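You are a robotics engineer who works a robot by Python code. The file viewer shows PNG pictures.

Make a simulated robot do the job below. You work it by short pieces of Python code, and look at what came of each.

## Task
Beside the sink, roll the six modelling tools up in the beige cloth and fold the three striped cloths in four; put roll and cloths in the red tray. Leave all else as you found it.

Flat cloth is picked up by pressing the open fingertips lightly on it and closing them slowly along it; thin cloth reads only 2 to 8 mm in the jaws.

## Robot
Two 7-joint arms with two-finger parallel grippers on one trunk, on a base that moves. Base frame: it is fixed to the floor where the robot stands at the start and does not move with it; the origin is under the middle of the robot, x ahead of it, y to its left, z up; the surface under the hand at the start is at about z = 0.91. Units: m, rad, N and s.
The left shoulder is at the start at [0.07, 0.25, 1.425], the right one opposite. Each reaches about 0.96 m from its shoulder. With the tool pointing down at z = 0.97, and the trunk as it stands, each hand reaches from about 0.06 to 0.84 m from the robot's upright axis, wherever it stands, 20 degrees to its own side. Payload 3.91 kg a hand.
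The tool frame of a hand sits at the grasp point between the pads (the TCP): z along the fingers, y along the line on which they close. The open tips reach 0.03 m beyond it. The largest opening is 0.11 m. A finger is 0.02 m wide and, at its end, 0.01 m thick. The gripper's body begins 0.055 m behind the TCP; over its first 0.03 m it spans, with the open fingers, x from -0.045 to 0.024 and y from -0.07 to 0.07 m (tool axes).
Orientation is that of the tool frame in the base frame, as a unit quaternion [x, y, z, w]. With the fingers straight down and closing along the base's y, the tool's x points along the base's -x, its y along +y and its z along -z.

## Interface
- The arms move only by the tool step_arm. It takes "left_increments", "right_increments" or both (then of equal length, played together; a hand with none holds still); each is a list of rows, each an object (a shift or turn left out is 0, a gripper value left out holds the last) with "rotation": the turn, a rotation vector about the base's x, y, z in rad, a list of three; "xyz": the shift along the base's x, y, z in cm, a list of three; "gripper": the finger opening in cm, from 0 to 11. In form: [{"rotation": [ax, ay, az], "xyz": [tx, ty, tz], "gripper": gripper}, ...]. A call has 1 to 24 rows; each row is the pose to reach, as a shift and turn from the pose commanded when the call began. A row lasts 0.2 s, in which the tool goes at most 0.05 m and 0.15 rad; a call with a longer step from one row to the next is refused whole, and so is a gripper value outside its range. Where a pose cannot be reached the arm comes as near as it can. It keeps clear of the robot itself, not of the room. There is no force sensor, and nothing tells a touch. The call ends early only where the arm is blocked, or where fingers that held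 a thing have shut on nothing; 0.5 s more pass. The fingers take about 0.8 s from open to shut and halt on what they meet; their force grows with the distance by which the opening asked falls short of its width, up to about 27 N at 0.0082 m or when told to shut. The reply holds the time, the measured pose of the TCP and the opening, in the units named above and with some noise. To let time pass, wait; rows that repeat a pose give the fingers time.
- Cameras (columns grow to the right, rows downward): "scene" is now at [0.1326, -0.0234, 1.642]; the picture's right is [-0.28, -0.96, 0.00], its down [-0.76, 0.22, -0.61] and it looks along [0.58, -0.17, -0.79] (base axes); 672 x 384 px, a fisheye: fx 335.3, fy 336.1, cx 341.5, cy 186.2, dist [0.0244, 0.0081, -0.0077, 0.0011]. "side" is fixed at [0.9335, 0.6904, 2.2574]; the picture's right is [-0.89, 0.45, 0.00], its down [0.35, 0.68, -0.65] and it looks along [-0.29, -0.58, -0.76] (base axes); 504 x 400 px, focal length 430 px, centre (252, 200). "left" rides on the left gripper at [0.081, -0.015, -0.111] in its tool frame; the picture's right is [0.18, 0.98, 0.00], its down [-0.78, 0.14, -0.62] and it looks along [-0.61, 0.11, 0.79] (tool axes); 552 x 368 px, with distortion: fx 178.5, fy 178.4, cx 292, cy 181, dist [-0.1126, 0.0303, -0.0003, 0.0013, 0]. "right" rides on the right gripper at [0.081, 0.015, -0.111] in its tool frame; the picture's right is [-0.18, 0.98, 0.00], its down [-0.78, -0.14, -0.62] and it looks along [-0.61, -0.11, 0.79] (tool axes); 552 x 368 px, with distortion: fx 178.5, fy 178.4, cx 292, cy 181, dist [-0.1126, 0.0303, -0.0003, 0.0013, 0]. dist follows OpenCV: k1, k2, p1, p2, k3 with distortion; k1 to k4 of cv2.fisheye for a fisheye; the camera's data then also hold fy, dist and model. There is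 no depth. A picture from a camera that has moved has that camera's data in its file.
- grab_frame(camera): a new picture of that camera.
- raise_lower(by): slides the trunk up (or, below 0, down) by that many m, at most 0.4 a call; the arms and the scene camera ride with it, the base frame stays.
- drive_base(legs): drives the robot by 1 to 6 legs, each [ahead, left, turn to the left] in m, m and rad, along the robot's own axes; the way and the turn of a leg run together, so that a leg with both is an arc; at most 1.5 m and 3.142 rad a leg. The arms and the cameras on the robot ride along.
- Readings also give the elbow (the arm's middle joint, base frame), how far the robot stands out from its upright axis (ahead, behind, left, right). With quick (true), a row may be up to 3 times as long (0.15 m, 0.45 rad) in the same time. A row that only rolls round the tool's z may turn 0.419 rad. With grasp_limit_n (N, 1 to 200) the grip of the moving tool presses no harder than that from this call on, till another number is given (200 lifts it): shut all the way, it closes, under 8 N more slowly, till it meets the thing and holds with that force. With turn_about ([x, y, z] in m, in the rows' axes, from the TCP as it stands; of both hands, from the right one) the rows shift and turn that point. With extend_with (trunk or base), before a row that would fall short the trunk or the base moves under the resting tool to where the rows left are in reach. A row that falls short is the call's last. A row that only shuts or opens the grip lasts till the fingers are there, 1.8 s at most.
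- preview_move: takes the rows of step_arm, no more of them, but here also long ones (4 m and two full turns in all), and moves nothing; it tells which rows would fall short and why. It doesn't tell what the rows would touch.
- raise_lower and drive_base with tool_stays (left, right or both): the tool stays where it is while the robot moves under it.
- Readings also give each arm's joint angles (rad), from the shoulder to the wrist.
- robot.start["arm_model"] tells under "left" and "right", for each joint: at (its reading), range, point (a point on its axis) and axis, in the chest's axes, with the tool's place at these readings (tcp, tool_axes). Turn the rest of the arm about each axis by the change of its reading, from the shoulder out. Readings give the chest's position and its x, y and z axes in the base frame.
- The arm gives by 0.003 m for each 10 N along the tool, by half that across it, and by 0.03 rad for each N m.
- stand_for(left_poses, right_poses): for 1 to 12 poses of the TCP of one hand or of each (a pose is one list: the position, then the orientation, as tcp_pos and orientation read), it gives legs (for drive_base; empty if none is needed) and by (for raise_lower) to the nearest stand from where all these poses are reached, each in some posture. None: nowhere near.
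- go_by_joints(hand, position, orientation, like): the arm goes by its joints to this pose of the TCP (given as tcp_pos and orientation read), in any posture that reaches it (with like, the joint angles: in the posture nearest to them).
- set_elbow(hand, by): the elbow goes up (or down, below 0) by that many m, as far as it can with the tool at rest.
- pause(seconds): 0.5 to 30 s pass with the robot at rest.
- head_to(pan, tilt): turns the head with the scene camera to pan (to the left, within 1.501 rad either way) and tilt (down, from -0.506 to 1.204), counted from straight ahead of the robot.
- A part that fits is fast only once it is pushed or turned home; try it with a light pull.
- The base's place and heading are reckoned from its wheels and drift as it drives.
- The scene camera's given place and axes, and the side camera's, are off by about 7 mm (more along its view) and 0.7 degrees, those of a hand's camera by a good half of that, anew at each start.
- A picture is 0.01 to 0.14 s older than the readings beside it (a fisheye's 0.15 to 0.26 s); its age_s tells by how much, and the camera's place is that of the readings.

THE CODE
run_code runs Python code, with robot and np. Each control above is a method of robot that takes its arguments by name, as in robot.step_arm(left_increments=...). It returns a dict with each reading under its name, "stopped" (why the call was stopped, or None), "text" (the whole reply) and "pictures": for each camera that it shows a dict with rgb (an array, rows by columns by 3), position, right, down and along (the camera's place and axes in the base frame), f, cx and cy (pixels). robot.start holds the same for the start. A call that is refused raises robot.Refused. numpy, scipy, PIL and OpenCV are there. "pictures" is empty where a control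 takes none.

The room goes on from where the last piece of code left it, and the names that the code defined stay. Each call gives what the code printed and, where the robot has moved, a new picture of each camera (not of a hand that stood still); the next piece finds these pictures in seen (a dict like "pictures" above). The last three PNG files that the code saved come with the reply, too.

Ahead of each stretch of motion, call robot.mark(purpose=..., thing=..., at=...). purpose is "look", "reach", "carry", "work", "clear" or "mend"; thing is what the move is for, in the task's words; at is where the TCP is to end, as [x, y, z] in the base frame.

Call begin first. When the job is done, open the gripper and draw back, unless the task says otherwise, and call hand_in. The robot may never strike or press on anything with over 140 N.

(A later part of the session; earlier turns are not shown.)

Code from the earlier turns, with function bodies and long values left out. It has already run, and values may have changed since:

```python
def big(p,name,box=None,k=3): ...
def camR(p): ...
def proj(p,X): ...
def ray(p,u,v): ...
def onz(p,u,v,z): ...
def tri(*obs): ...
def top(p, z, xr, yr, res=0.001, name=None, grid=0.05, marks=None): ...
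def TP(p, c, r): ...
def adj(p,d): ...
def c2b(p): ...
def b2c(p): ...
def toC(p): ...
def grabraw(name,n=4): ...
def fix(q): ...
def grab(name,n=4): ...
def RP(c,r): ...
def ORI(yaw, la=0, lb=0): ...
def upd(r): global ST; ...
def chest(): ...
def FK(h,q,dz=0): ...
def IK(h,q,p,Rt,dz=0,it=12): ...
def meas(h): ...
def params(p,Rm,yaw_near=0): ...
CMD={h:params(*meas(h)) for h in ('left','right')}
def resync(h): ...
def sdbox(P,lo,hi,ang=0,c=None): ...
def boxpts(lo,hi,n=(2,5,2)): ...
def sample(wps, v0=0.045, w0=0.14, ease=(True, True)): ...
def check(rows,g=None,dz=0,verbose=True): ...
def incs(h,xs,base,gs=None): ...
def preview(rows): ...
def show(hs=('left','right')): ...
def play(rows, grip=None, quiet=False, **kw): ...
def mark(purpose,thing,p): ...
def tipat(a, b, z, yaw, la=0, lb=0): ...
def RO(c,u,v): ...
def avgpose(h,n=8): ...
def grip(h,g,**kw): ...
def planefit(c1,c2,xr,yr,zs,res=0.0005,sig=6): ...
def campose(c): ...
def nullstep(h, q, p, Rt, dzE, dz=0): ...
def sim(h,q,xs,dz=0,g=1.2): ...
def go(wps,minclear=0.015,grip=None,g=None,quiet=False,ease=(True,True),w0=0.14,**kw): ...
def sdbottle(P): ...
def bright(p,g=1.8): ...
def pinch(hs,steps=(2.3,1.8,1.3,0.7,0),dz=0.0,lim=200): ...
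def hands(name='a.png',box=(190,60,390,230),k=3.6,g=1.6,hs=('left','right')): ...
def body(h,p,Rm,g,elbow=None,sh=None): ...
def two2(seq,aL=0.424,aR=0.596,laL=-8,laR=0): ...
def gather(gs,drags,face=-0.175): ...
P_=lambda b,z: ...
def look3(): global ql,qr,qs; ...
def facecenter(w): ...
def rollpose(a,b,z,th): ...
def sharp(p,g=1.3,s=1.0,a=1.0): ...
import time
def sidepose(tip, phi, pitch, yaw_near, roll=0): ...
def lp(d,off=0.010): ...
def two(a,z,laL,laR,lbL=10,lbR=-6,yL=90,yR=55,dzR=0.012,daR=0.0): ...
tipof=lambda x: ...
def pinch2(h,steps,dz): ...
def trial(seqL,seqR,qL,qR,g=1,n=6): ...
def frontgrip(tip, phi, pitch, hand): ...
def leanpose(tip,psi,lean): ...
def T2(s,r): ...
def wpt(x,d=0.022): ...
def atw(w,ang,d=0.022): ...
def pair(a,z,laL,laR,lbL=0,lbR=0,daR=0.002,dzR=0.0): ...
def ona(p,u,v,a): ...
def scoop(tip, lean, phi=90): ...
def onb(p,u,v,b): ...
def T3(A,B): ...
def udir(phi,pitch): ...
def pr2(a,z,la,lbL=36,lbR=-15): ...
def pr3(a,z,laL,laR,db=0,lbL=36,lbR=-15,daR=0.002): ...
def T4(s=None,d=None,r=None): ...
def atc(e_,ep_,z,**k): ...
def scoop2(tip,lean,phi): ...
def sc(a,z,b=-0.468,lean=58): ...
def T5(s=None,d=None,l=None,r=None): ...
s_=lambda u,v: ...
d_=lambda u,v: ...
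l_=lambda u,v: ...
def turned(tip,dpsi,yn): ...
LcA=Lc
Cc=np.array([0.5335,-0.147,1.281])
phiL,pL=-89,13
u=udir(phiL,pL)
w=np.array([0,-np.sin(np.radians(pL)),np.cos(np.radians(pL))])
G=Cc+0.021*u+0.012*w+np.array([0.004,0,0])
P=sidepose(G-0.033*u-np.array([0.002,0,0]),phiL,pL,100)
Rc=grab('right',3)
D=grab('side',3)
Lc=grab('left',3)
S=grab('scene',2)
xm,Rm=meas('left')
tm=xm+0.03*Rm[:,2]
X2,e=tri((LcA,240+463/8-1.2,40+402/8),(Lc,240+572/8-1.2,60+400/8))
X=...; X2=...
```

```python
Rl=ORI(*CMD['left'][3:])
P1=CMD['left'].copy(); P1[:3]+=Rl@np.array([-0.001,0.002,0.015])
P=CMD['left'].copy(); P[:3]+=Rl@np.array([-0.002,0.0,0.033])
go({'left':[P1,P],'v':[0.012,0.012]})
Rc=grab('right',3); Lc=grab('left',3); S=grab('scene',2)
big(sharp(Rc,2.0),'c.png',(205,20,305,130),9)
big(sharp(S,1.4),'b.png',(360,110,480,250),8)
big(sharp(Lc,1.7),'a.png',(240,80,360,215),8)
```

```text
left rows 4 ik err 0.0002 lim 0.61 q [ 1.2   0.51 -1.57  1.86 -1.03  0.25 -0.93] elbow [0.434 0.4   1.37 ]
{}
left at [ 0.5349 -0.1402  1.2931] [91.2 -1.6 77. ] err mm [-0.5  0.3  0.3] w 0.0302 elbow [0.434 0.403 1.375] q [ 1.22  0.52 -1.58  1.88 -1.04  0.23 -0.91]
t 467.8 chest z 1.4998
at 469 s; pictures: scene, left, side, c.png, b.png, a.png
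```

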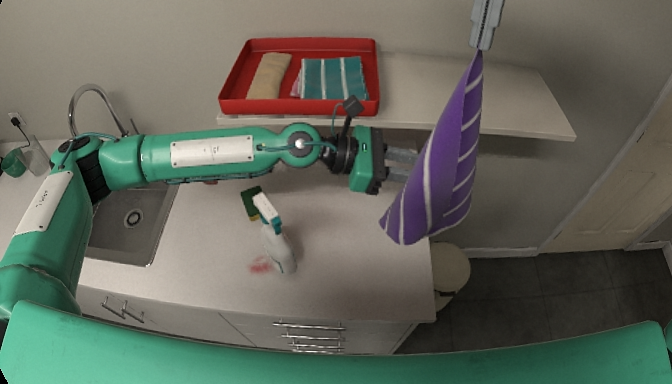

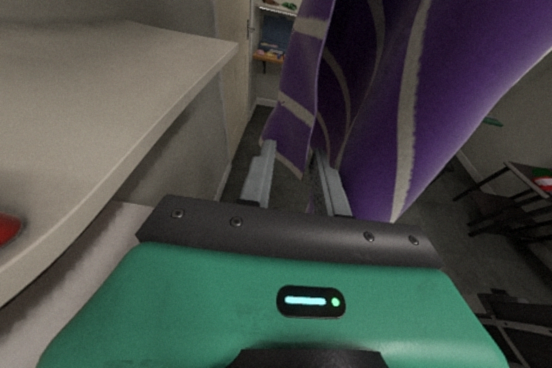

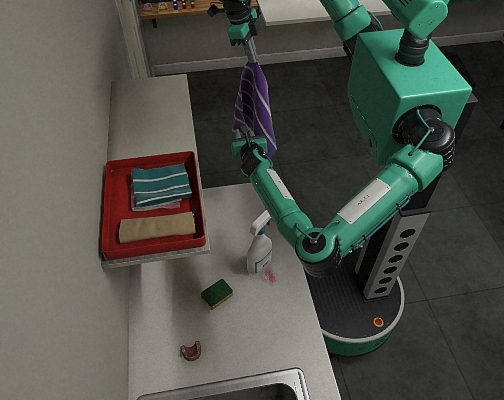

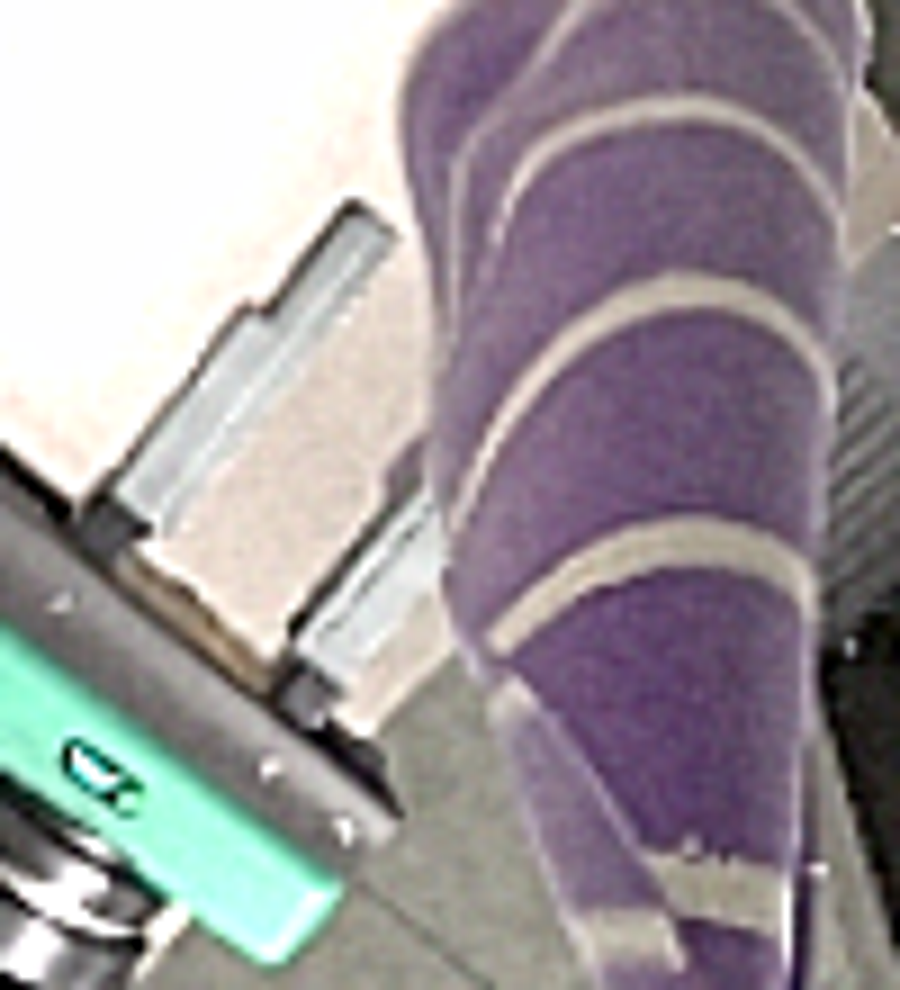

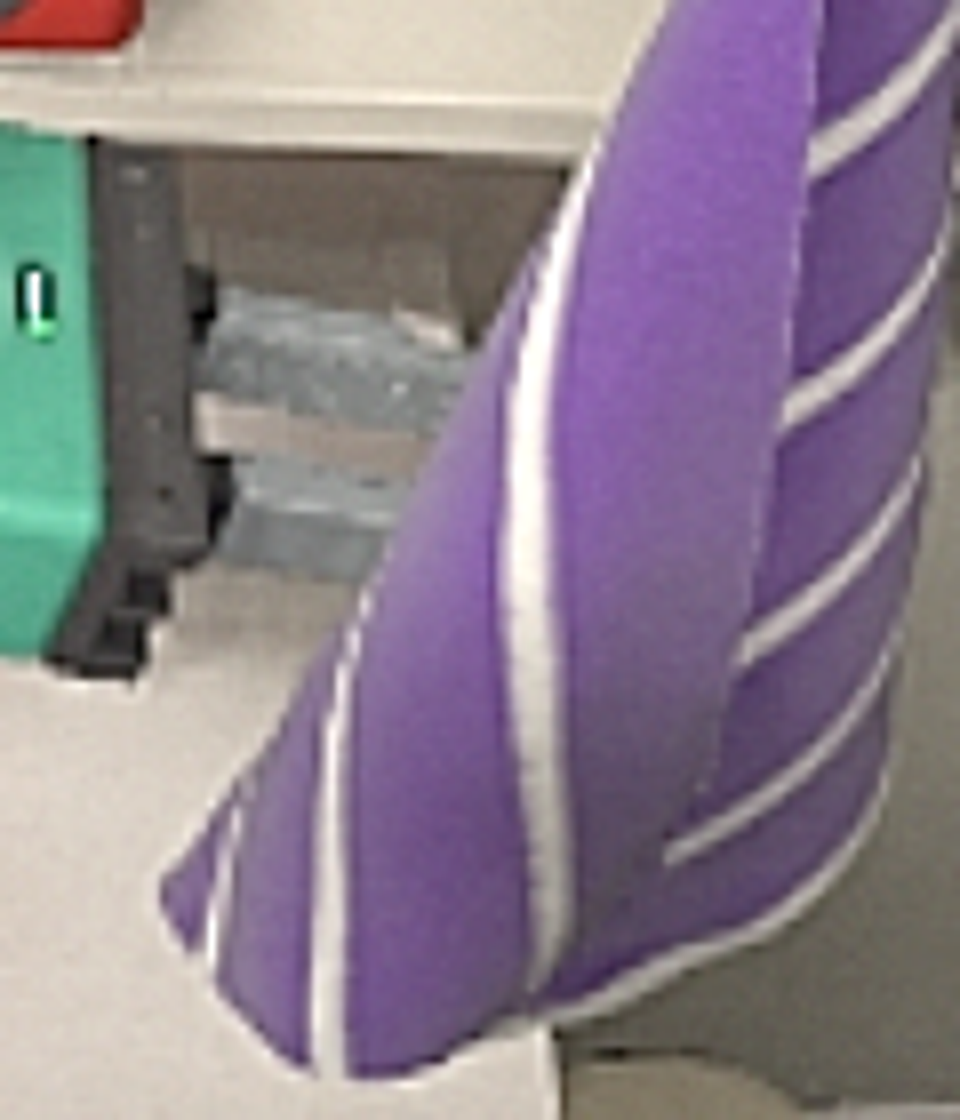

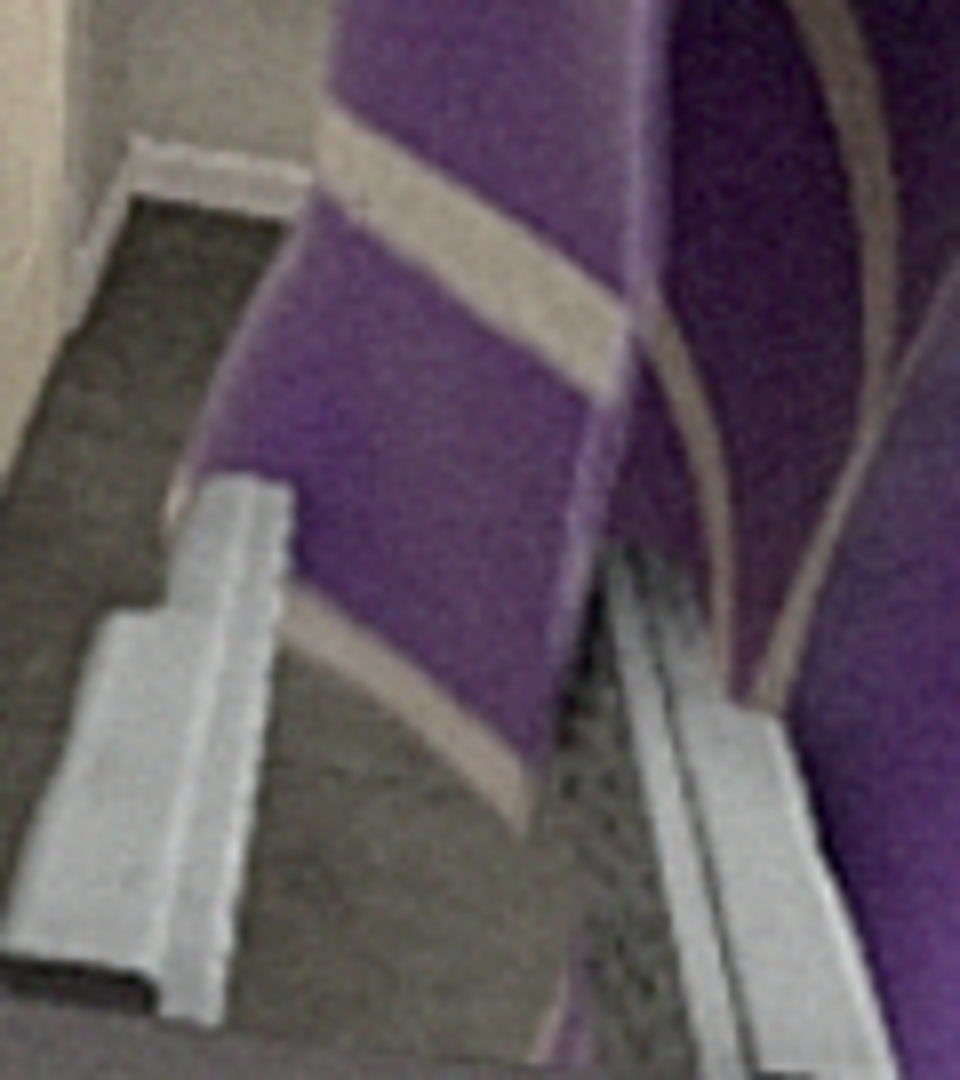

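```python
xm,Rm=meas('left'); tm=xm+0.03*Rm[:,2]
for z in (1.277,1.281): print((Rm.T@(onz(Lc,305.7-1.2,184,z)-tm)).round(4))
grip('left',0)
Rc=grab('right',3); Lc=grab('left',3); S=grab('scene',2)
big(sharp(Lc,1.7),'a.png',(240,80,360,215),8)
big(sharp(Rc,2.0),'c.png',(205,20,305,130),9)
wl0=wpt(CMD['left'],0.02); wr0=wpt(CMD['right'],0.012); print(wl0,wr0,np.linalg.norm(wl0-wr0))
```

```text
[-0.0149  0.0129 -0.0227]
[-0.0117  0.012  -0.0268]
grip [0.0019] None
[ 0.53550915 -0.1502238   1.29051875] [ 0.50292646 -0.17573261  1.56161461] 0.27423583895063974
at 471 s; pictures: scene, left, side, a.png, c.png
```

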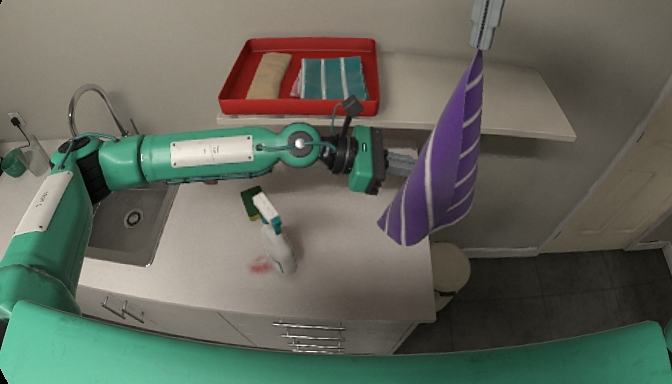

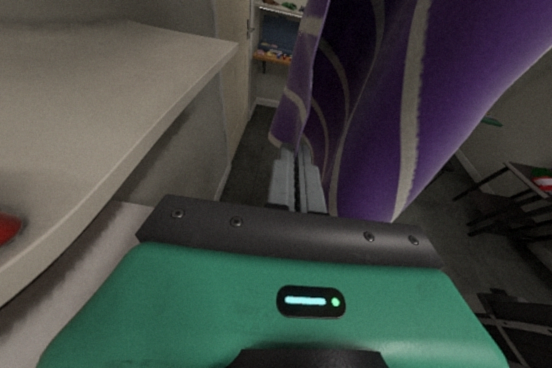

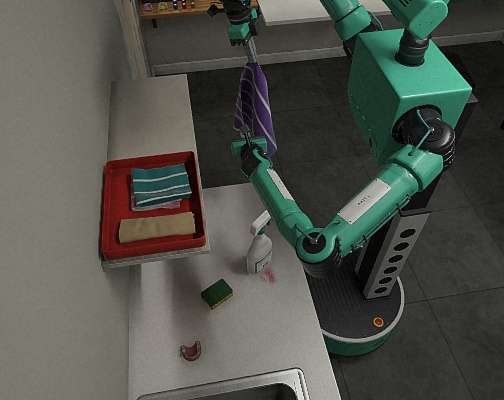

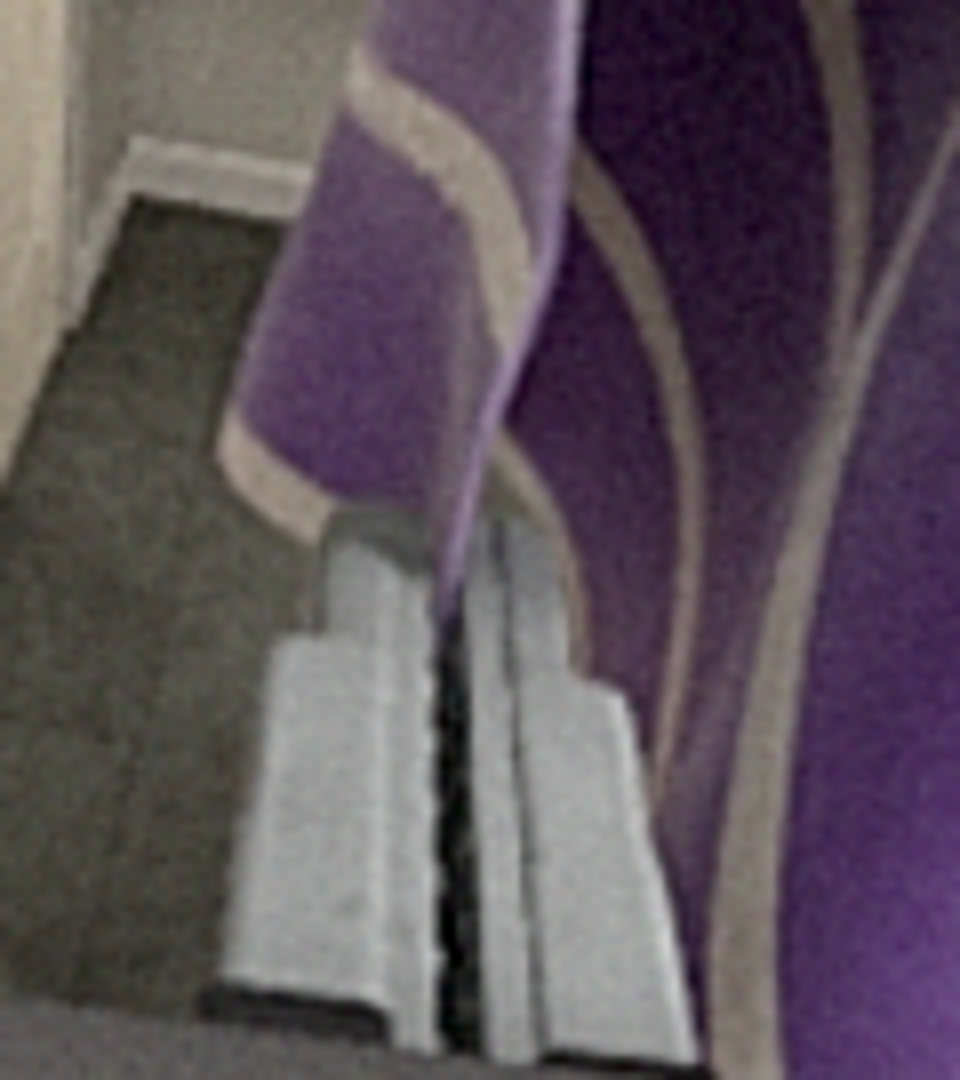

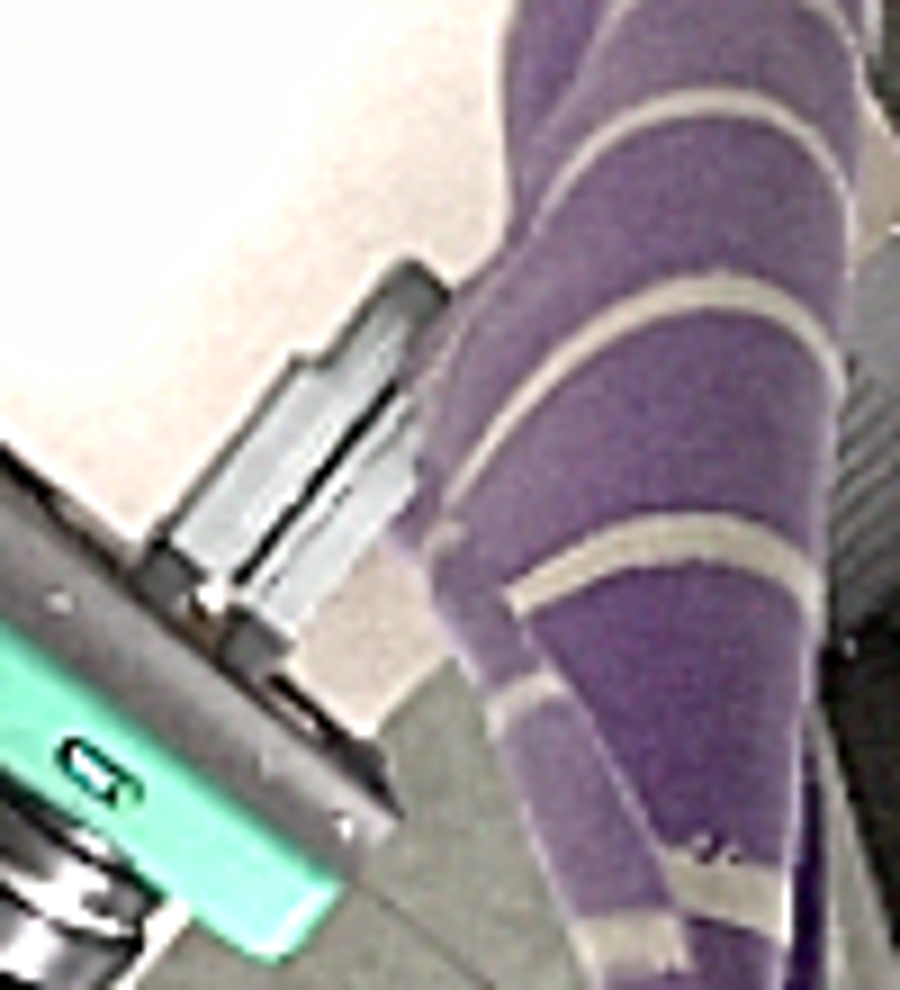

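```python
aL0,aR0=CMD['left'][3:].copy(),CMD['right'][3:].copy()
aL1,aR1=np.array([90,0,2.]),np.array([-90,0,-16.])
wl1=np.array([0.44,-0.009,1.31])
WL,WR=[],[]
for f,fr,th,da,dist in [(0.22,0.3,22,-0.03,0.266),(0.47,0.58,44,-0.018,0.262),(0.73,0.83,68,-0.008,0.264),(1,1,90,0.002,0.272)]:
    wl=wl0+(wl1-wl0)*f; r_=np.sqrt(dist**2-da**2)
    wr=wl+np.array([da,-r_*np.sin(np.radians(th)),r_*np.cos(np.radians(th))])
    WL.append(atw(wl,aL0+(aL1-aL0)*f,0.02)); WR.append(atw(wr,aR0+(aR1-aR0)*fr,0.012)); print(wl.round(3),wr.round(3))
wp={'left':WL,'right':WR,'v':[0.03]*4}
rows=sample(wp,w0=0.13); check(rows)
print(np.round([np.linalg.norm(wpt(l,0.02)-wpt(r,0.012)) for l,r in zip(rows['left'],rows['right'])],3))
r=robot.preview_move(**{h+'_increments':incs(h,rows[h],CMD[h]) for h in ('left','right')}); print(r['text'][:200])
if 'every row' in r['text']:
    mark('work','purple striped cloth',WR[-1])
    go(wp,w0=0.13)
    time.sleep(1.0)
    S=grab('scene',3); D=grab('side',3)
    big(sharp(S),'a.png',(250,140,540,340),4)
    big(sharp(D),'b.png',(190,60,360,260),5)
    hands('c.png',box=(190,0,390,230),k=3.6)
```

```text
[ 0.514 -0.119  1.295] [ 0.484 -0.218  1.54 ]
[ 0.491 -0.084  1.3  ] [ 0.473 -0.265  1.488]
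[ 0.466 -0.047  1.305] [ 0.458 -0.292  1.404]
[ 0.44  -0.009  1.31 ] [ 0.442 -0.281  1.31 ]
left rows 18 ik err 0.0000 lim 0.23 q [ 2.38  0.09 -2.34  2.14 -0.96  0.69 -0.16] elbow [0.386 0.246 1.78 ]
right rows 18 ik err 0.0000 lim 0.19 q [ 2.06  1.22 -2.08  2.32 -1.34  1.18 -0.55] elbow [ 0.246 -0.648  1.563]
{}
[0.274 0.273 0.27  0.268 0.267 0.265 0.264 0.263 0.262 0.262 0.262 0.262
 0.263 0.264 0.264 0.266 0.27  0.272]
every row is in reach
left rows 18 ik err 0.0000 lim 0.23 q [ 2.38  0.09 -2.34  2.14 -0.96  0.69 -0.16] elbow [0.386 0.246 1.78 ]
right rows 18 ik err 0.0000 lim 0.19 q [ 2.06  1.22 -2.08  2.32 -1.34  1.18 -0.55] elbow [ 0.246 -0.648  1.563]
{}
left at [ 0.4397 -0.0093  1.321 ] [90.4  0.2  1.8] err mm [-0.3 -0.6  1. ] w 0.0019 elbow [0.378 0.24  1.788] q [ 2.41  0.08 -2.35  2.15 -0.92  0.67 -0.17]
right at [ 0.4401 -0.2878  1.3284] [-90.4  -0.  -15.8] err mm [-1.9 -1.8  1.1] w 0.0019 elbow [ 0.243 -0.65   1.561] q [ 2.05  1.23 -2.06  2.34 -1.35  1.2  -0.53]
t 476.0 chest z 1.4995
at 477 s; pictures: scene, right, left, side, a.png, b.png, c.png
```

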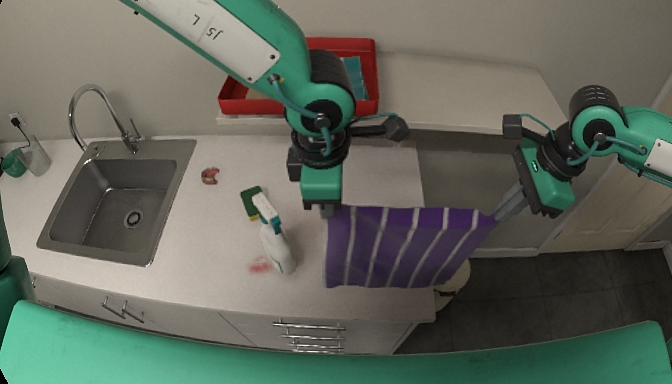

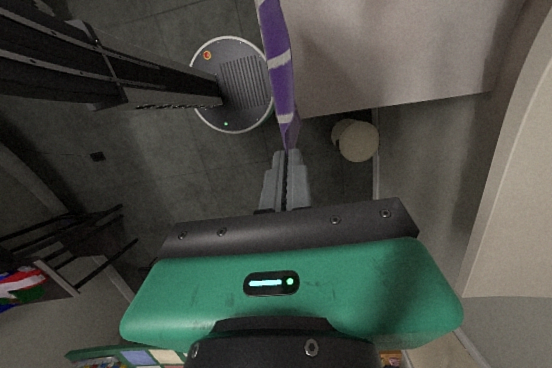

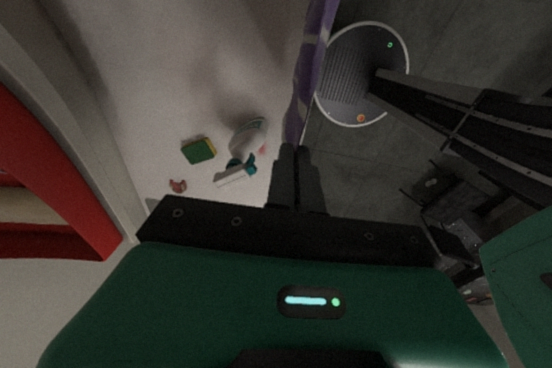

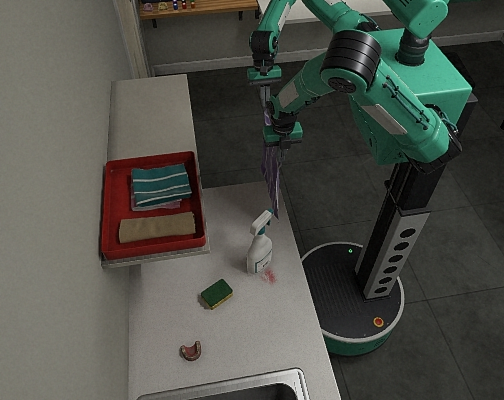

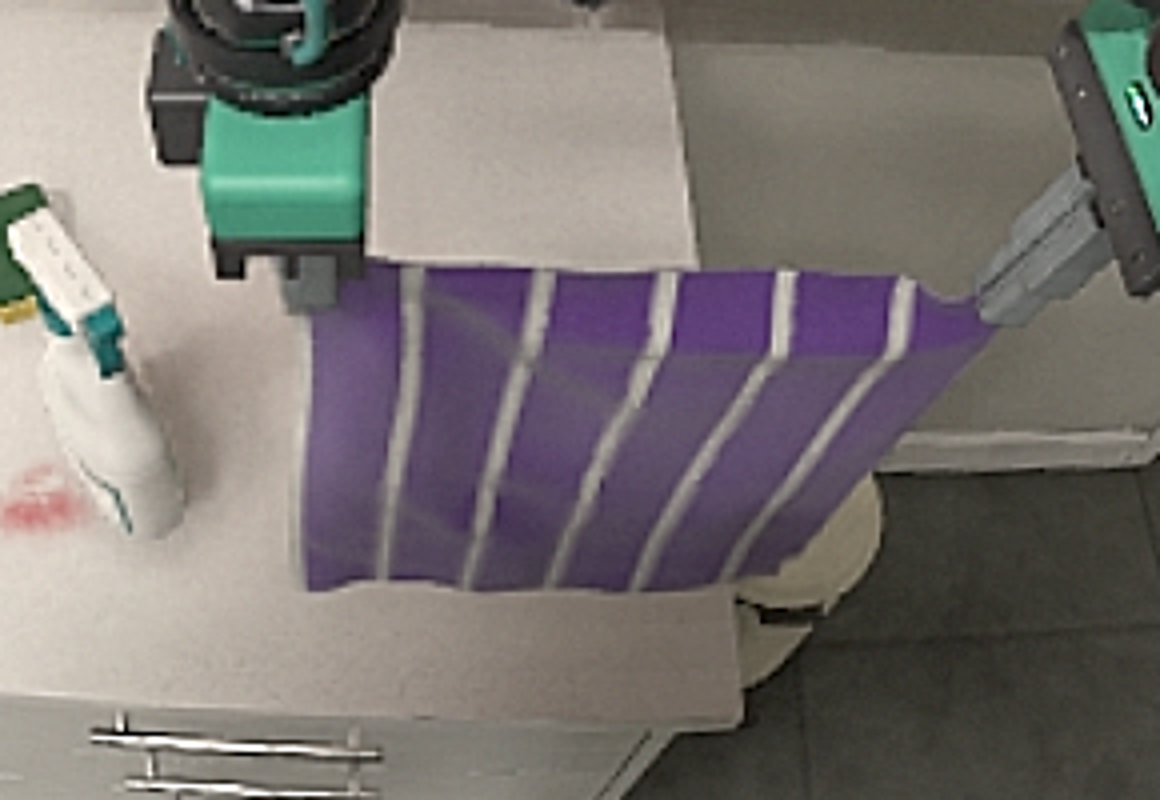

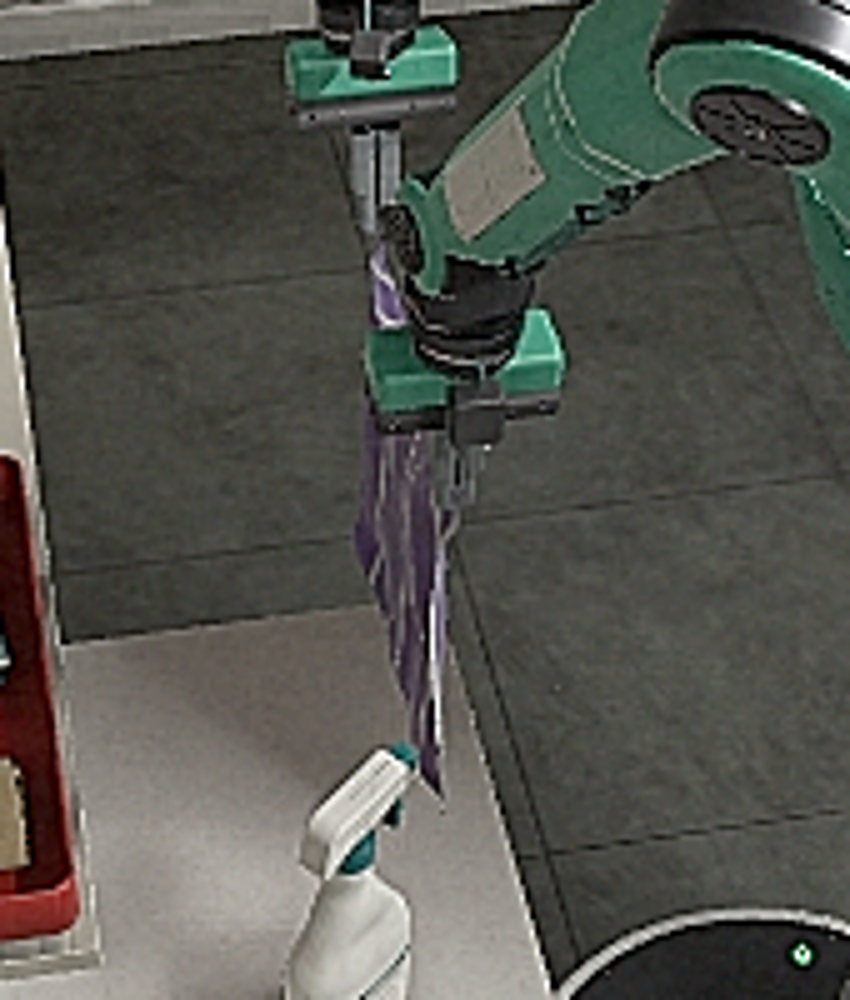

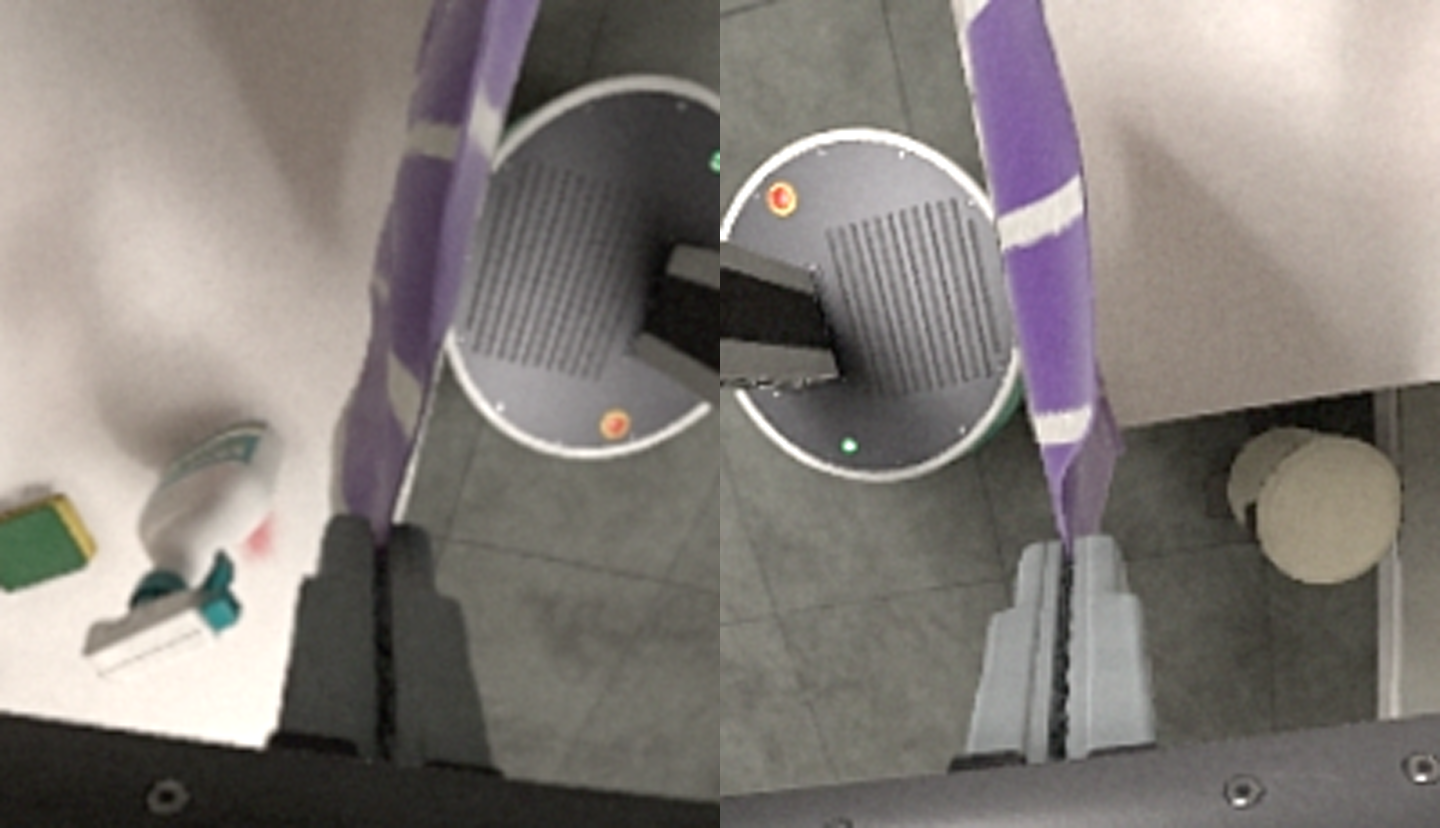

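```python
oS=np.array([0.5,3.0]); oD=np.array([2.0,0.5])
print('BL',T5((326.3,287.5),(278.3,220)),'BR',T5((445.8,283),(261.4,171.5)))
print(tipof(CMD['left']),tipof(CMD['right']))
bL,bR=-0.006,-0.279
def pairP(a,z,laL,laR,lbL=0,lbR=-26,daR=0.002,dzR=0.010):
    return tipat(a,bL,z,90,laL,lbL),tipat(a+daR,bR,z+dzR,-90,laR,lbR)
seq=[pairP(0.39,1.265,4,4,1,-20),pairP(0.345,1.215,10,10),pairP(0.345,1.172,12,14),pairP(0.425,1.135,3,4),pairP(0.52,1.088,-8,-5),pairP(0.597,1.047,-16,-12)]
wp={'left':[s[0] for s in seq],'right':[s[1] for s in seq],'v':[0.025,0.025,0.02,0.025,0.025,0.025]}
rows=sample(wp); check(rows); r=robot.preview_move(**{h+'_increments':incs(h,rows[h],CMD[h]) for h in ('left','right')}); print(r['text'])
```

```text
BL (array([0.4375, 0.0024, 0.9931]), [0.0025, 0.0025]) BR (array([ 0.4537, -0.2795,  0.9704]), [0.0057, 0.0057])
[ 0.44       -0.00969799  1.29001218] [ 0.442      -0.277685    1.29846486]
left rows 19 ik err 0.0002 lim 0.04 q [ 1.76 -0.   -2.52  1.67 -1.86  0.64  0.29] elbow [0.496 0.208 1.558]
right rows 19 ik err 0.0002 lim 0.07 q [ 1.51  0.93 -2.18  1.75 -1.48  0.46 -0.89] elbow [ 0.353 -0.592  1.473]
{('left', 'bottle'): (0.046, 'body', 16)}
every row is in reach
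at 477 s; pictures: scene, side
```

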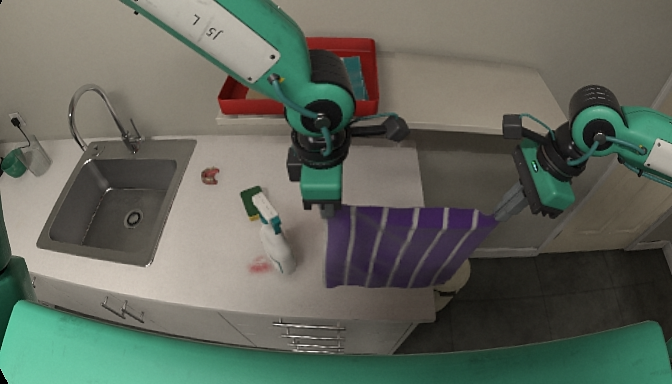

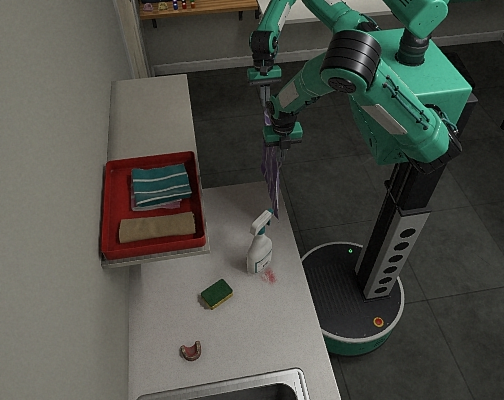

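```python
bL,bR=-0.011,-0.282
def pairP(a,z,laL,laR,lbL=0,lbR=-26,daR=0.002,dzR=0.017):
    return tipat(a,bL,z,90,laL,lbL),tipat(a+daR,bR,z+dzR,-90,laR,lbR)
seq=[pairP(0.39,1.262,4,4,1,-20,dzR=0.012),pairP(0.345,1.213,10,10),pairP(0.345,1.17,12,14),pairP(0.425,1.135,3,4),pairP(0.52,1.088,-8,-5),pairP(0.595,1.047,-16,-12,daR=0.004,dzR=0.015)]
wp={'left':[s[0] for s in seq],'right':[s[1] for s in seq],'v':[0.025,0.025,0.02,0.025,0.025,0.025]}
rows=sample(wp); r=robot.preview_move(**{h+'_increments':incs(h,rows[h],CMD[h]) for h in ('left','right')}); print(r['text'])
if 'every row' in r['text']:
    mark('work','purple striped cloth',seq[-1][1])
    go(wp)
    S=grab('scene',3); D=grab('side',3); Lc=grab('left',3); Rc=grab('right',3)
    top(S,0.917,(0.33,0.70),(-0.36,0.10),0.0005,'a.png')
    top(Lc,0.917,(0.33,0.70),(-0.36,0.10),0.0005,'b.png')
    top(Rc,0.915,(0.33,0.70),(-0.36,0.10),0.0005,'c.png')
```

```text
every row is in reach
left rows 19 ik err 0.0002 lim 0.04 q [ 1.76 -0.02 -2.52  1.67 -1.85  0.64  0.3 ] elbow [0.495 0.203 1.559]
right rows 19 ik err 0.0002 lim 0.07 q [ 1.52  0.95 -2.18  1.75 -1.47  0.47 -0.9 ] elbow [ 0.35  -0.594  1.476]
{}
left at [ 0.5861 -0.0104  1.0759] [ 90.2 -15.8   0.1] err mm [-0.7  0.6  0.1] w 0.0019 elbow [0.498 0.263 1.511] q [ 1.63  0.14 -2.32  1.69 -1.97  0.85  0.22]
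right at [ 0.591  -0.296   1.0892] [-90.  -12.  -25.9] err mm [-2.  -1.   0.9] w 0.0019 elbow [ 0.338 -0.602  1.466] q [ 1.47  0.98 -2.1   1.78 -1.55  0.52 -0.86]
t 482.4 chest z 1.4997
at 483 s; pictures: scene, right, left, side, a.png, b.png, c.png
```

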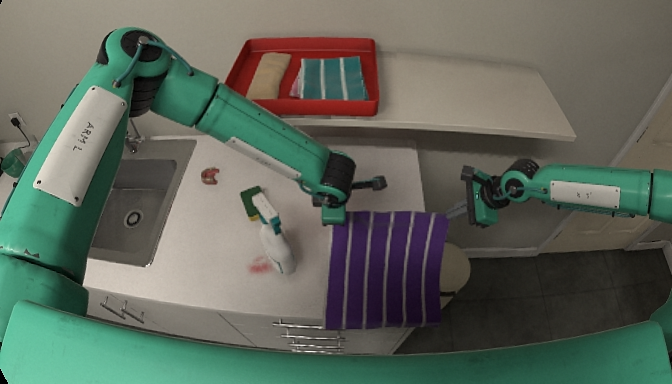

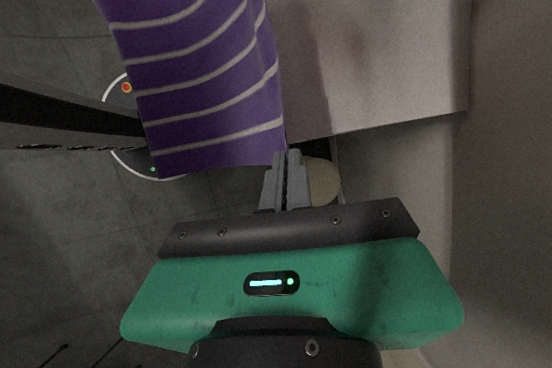

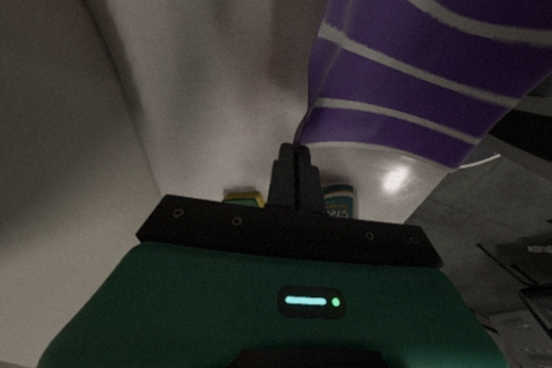

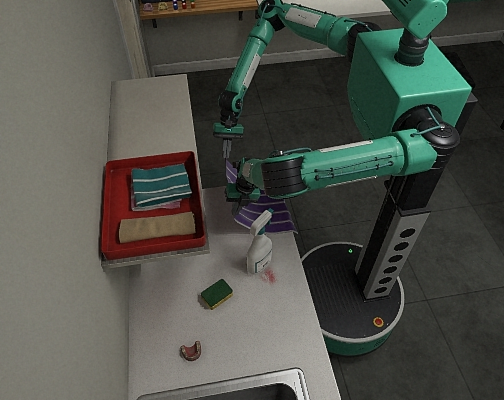

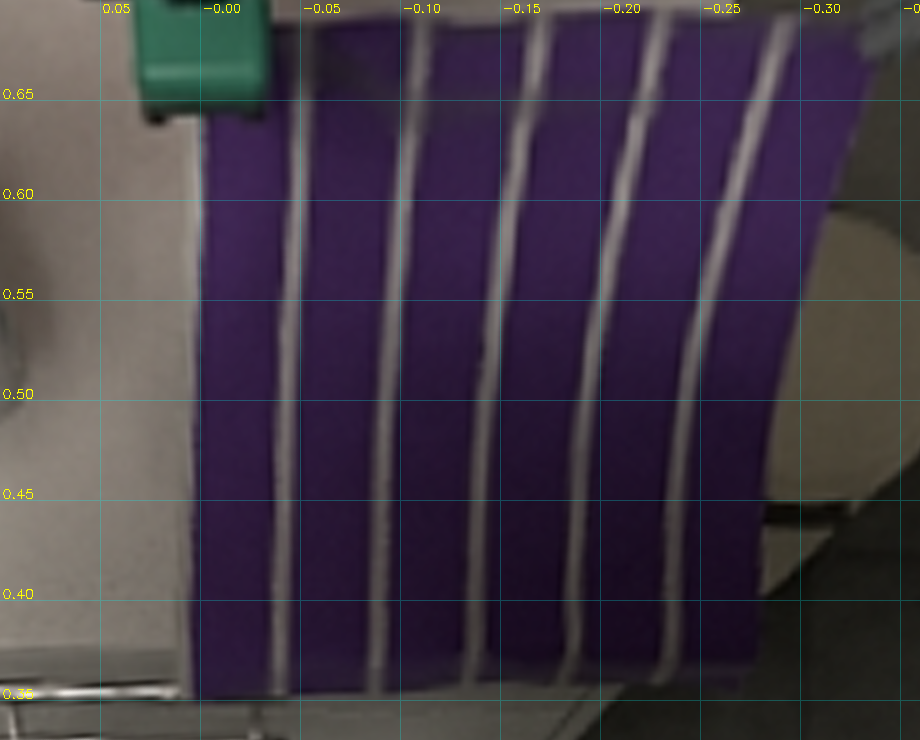

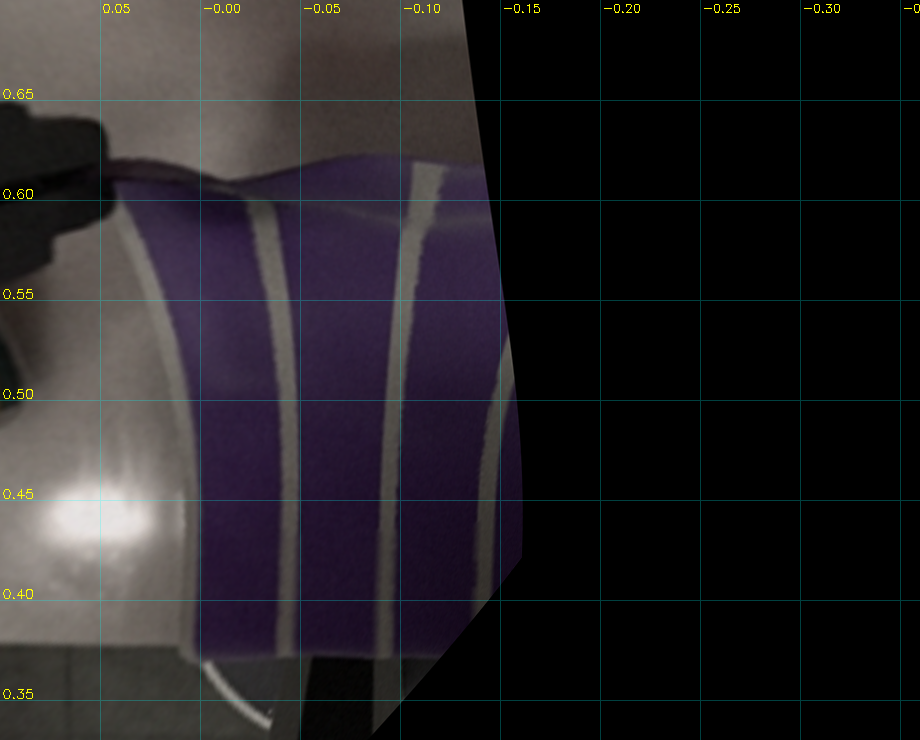

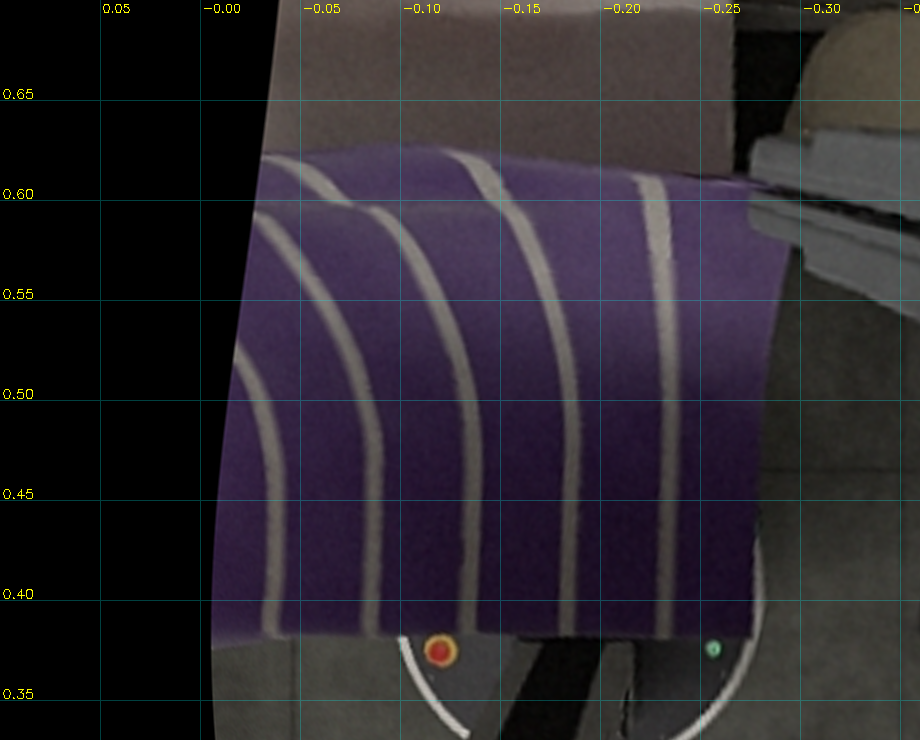

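```python
bL,bR=-0.024,-0.295
seq=[pairP(0.635,1.05,-21,-18,daR=0.001,dzR=0.015)]
wp={'left':[s[0] for s in seq],'right':[s[1] for s in seq],'v':[0.014]}
rows=sample(wp); r=robot.preview_move(**{h+'_increments':incs(h,rows[h],CMD[h]) for h in ('left','right')}); print(r['text'])
if 'every row' in r['text']:
    mark('work','purple striped cloth',seq[-1][1])
    go(wp)
    S=grab('scene',3); D=grab('side',3); Lc=grab('left',3); Rc=grab('right',3)
    top(S,0.917,(0.33,0.70),(-0.36,0.10),0.0005,'a.png')
    top(Lc,0.917,(0.33,0.70),(-0.36,0.10),0.0005,'b.png')
    top(Rc,0.915,(0.33,0.70),(-0.36,0.10),0.0005,'c.png')
```

```text
every row is in reach
left rows 4 ik err 0.0002 lim 0.25 q [ 1.62  0.09 -2.32  1.58 -2.01  0.84  0.21] elbow [0.5   0.244 1.505]
right rows 4 ik err 0.0002 lim 0.48 q [ 1.45  0.96 -2.07  1.7  -1.55  0.45 -0.91] elbow [ 0.344 -0.598  1.46 ]
{('left', 'shelf'): (0.049, 'body', 3), ('right', 'shelf'): (0.036, 'body', 3)}
left at [ 0.6243 -0.0235  1.0787] [ 90.3 -20.6   0. ] err mm [0.  0.5 0.7] w 0.0019 elbow [0.497 0.272 1.478] q [ 1.54  0.17 -2.2   1.6  -2.07  0.94  0.15]
right at [ 0.6248 -0.3097  1.0918] [-90.5 -18.1 -26. ] err mm [-2.3 -1.8  1.3] w 0.0019 elbow [ 0.339 -0.601  1.464] q [ 1.46  0.98 -2.08  1.72 -1.58  0.44 -0.87]
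t 484.4 chest z 1.4995
at 485 s; pictures: scene, right, left, side, a.png, b.png, c.png
```

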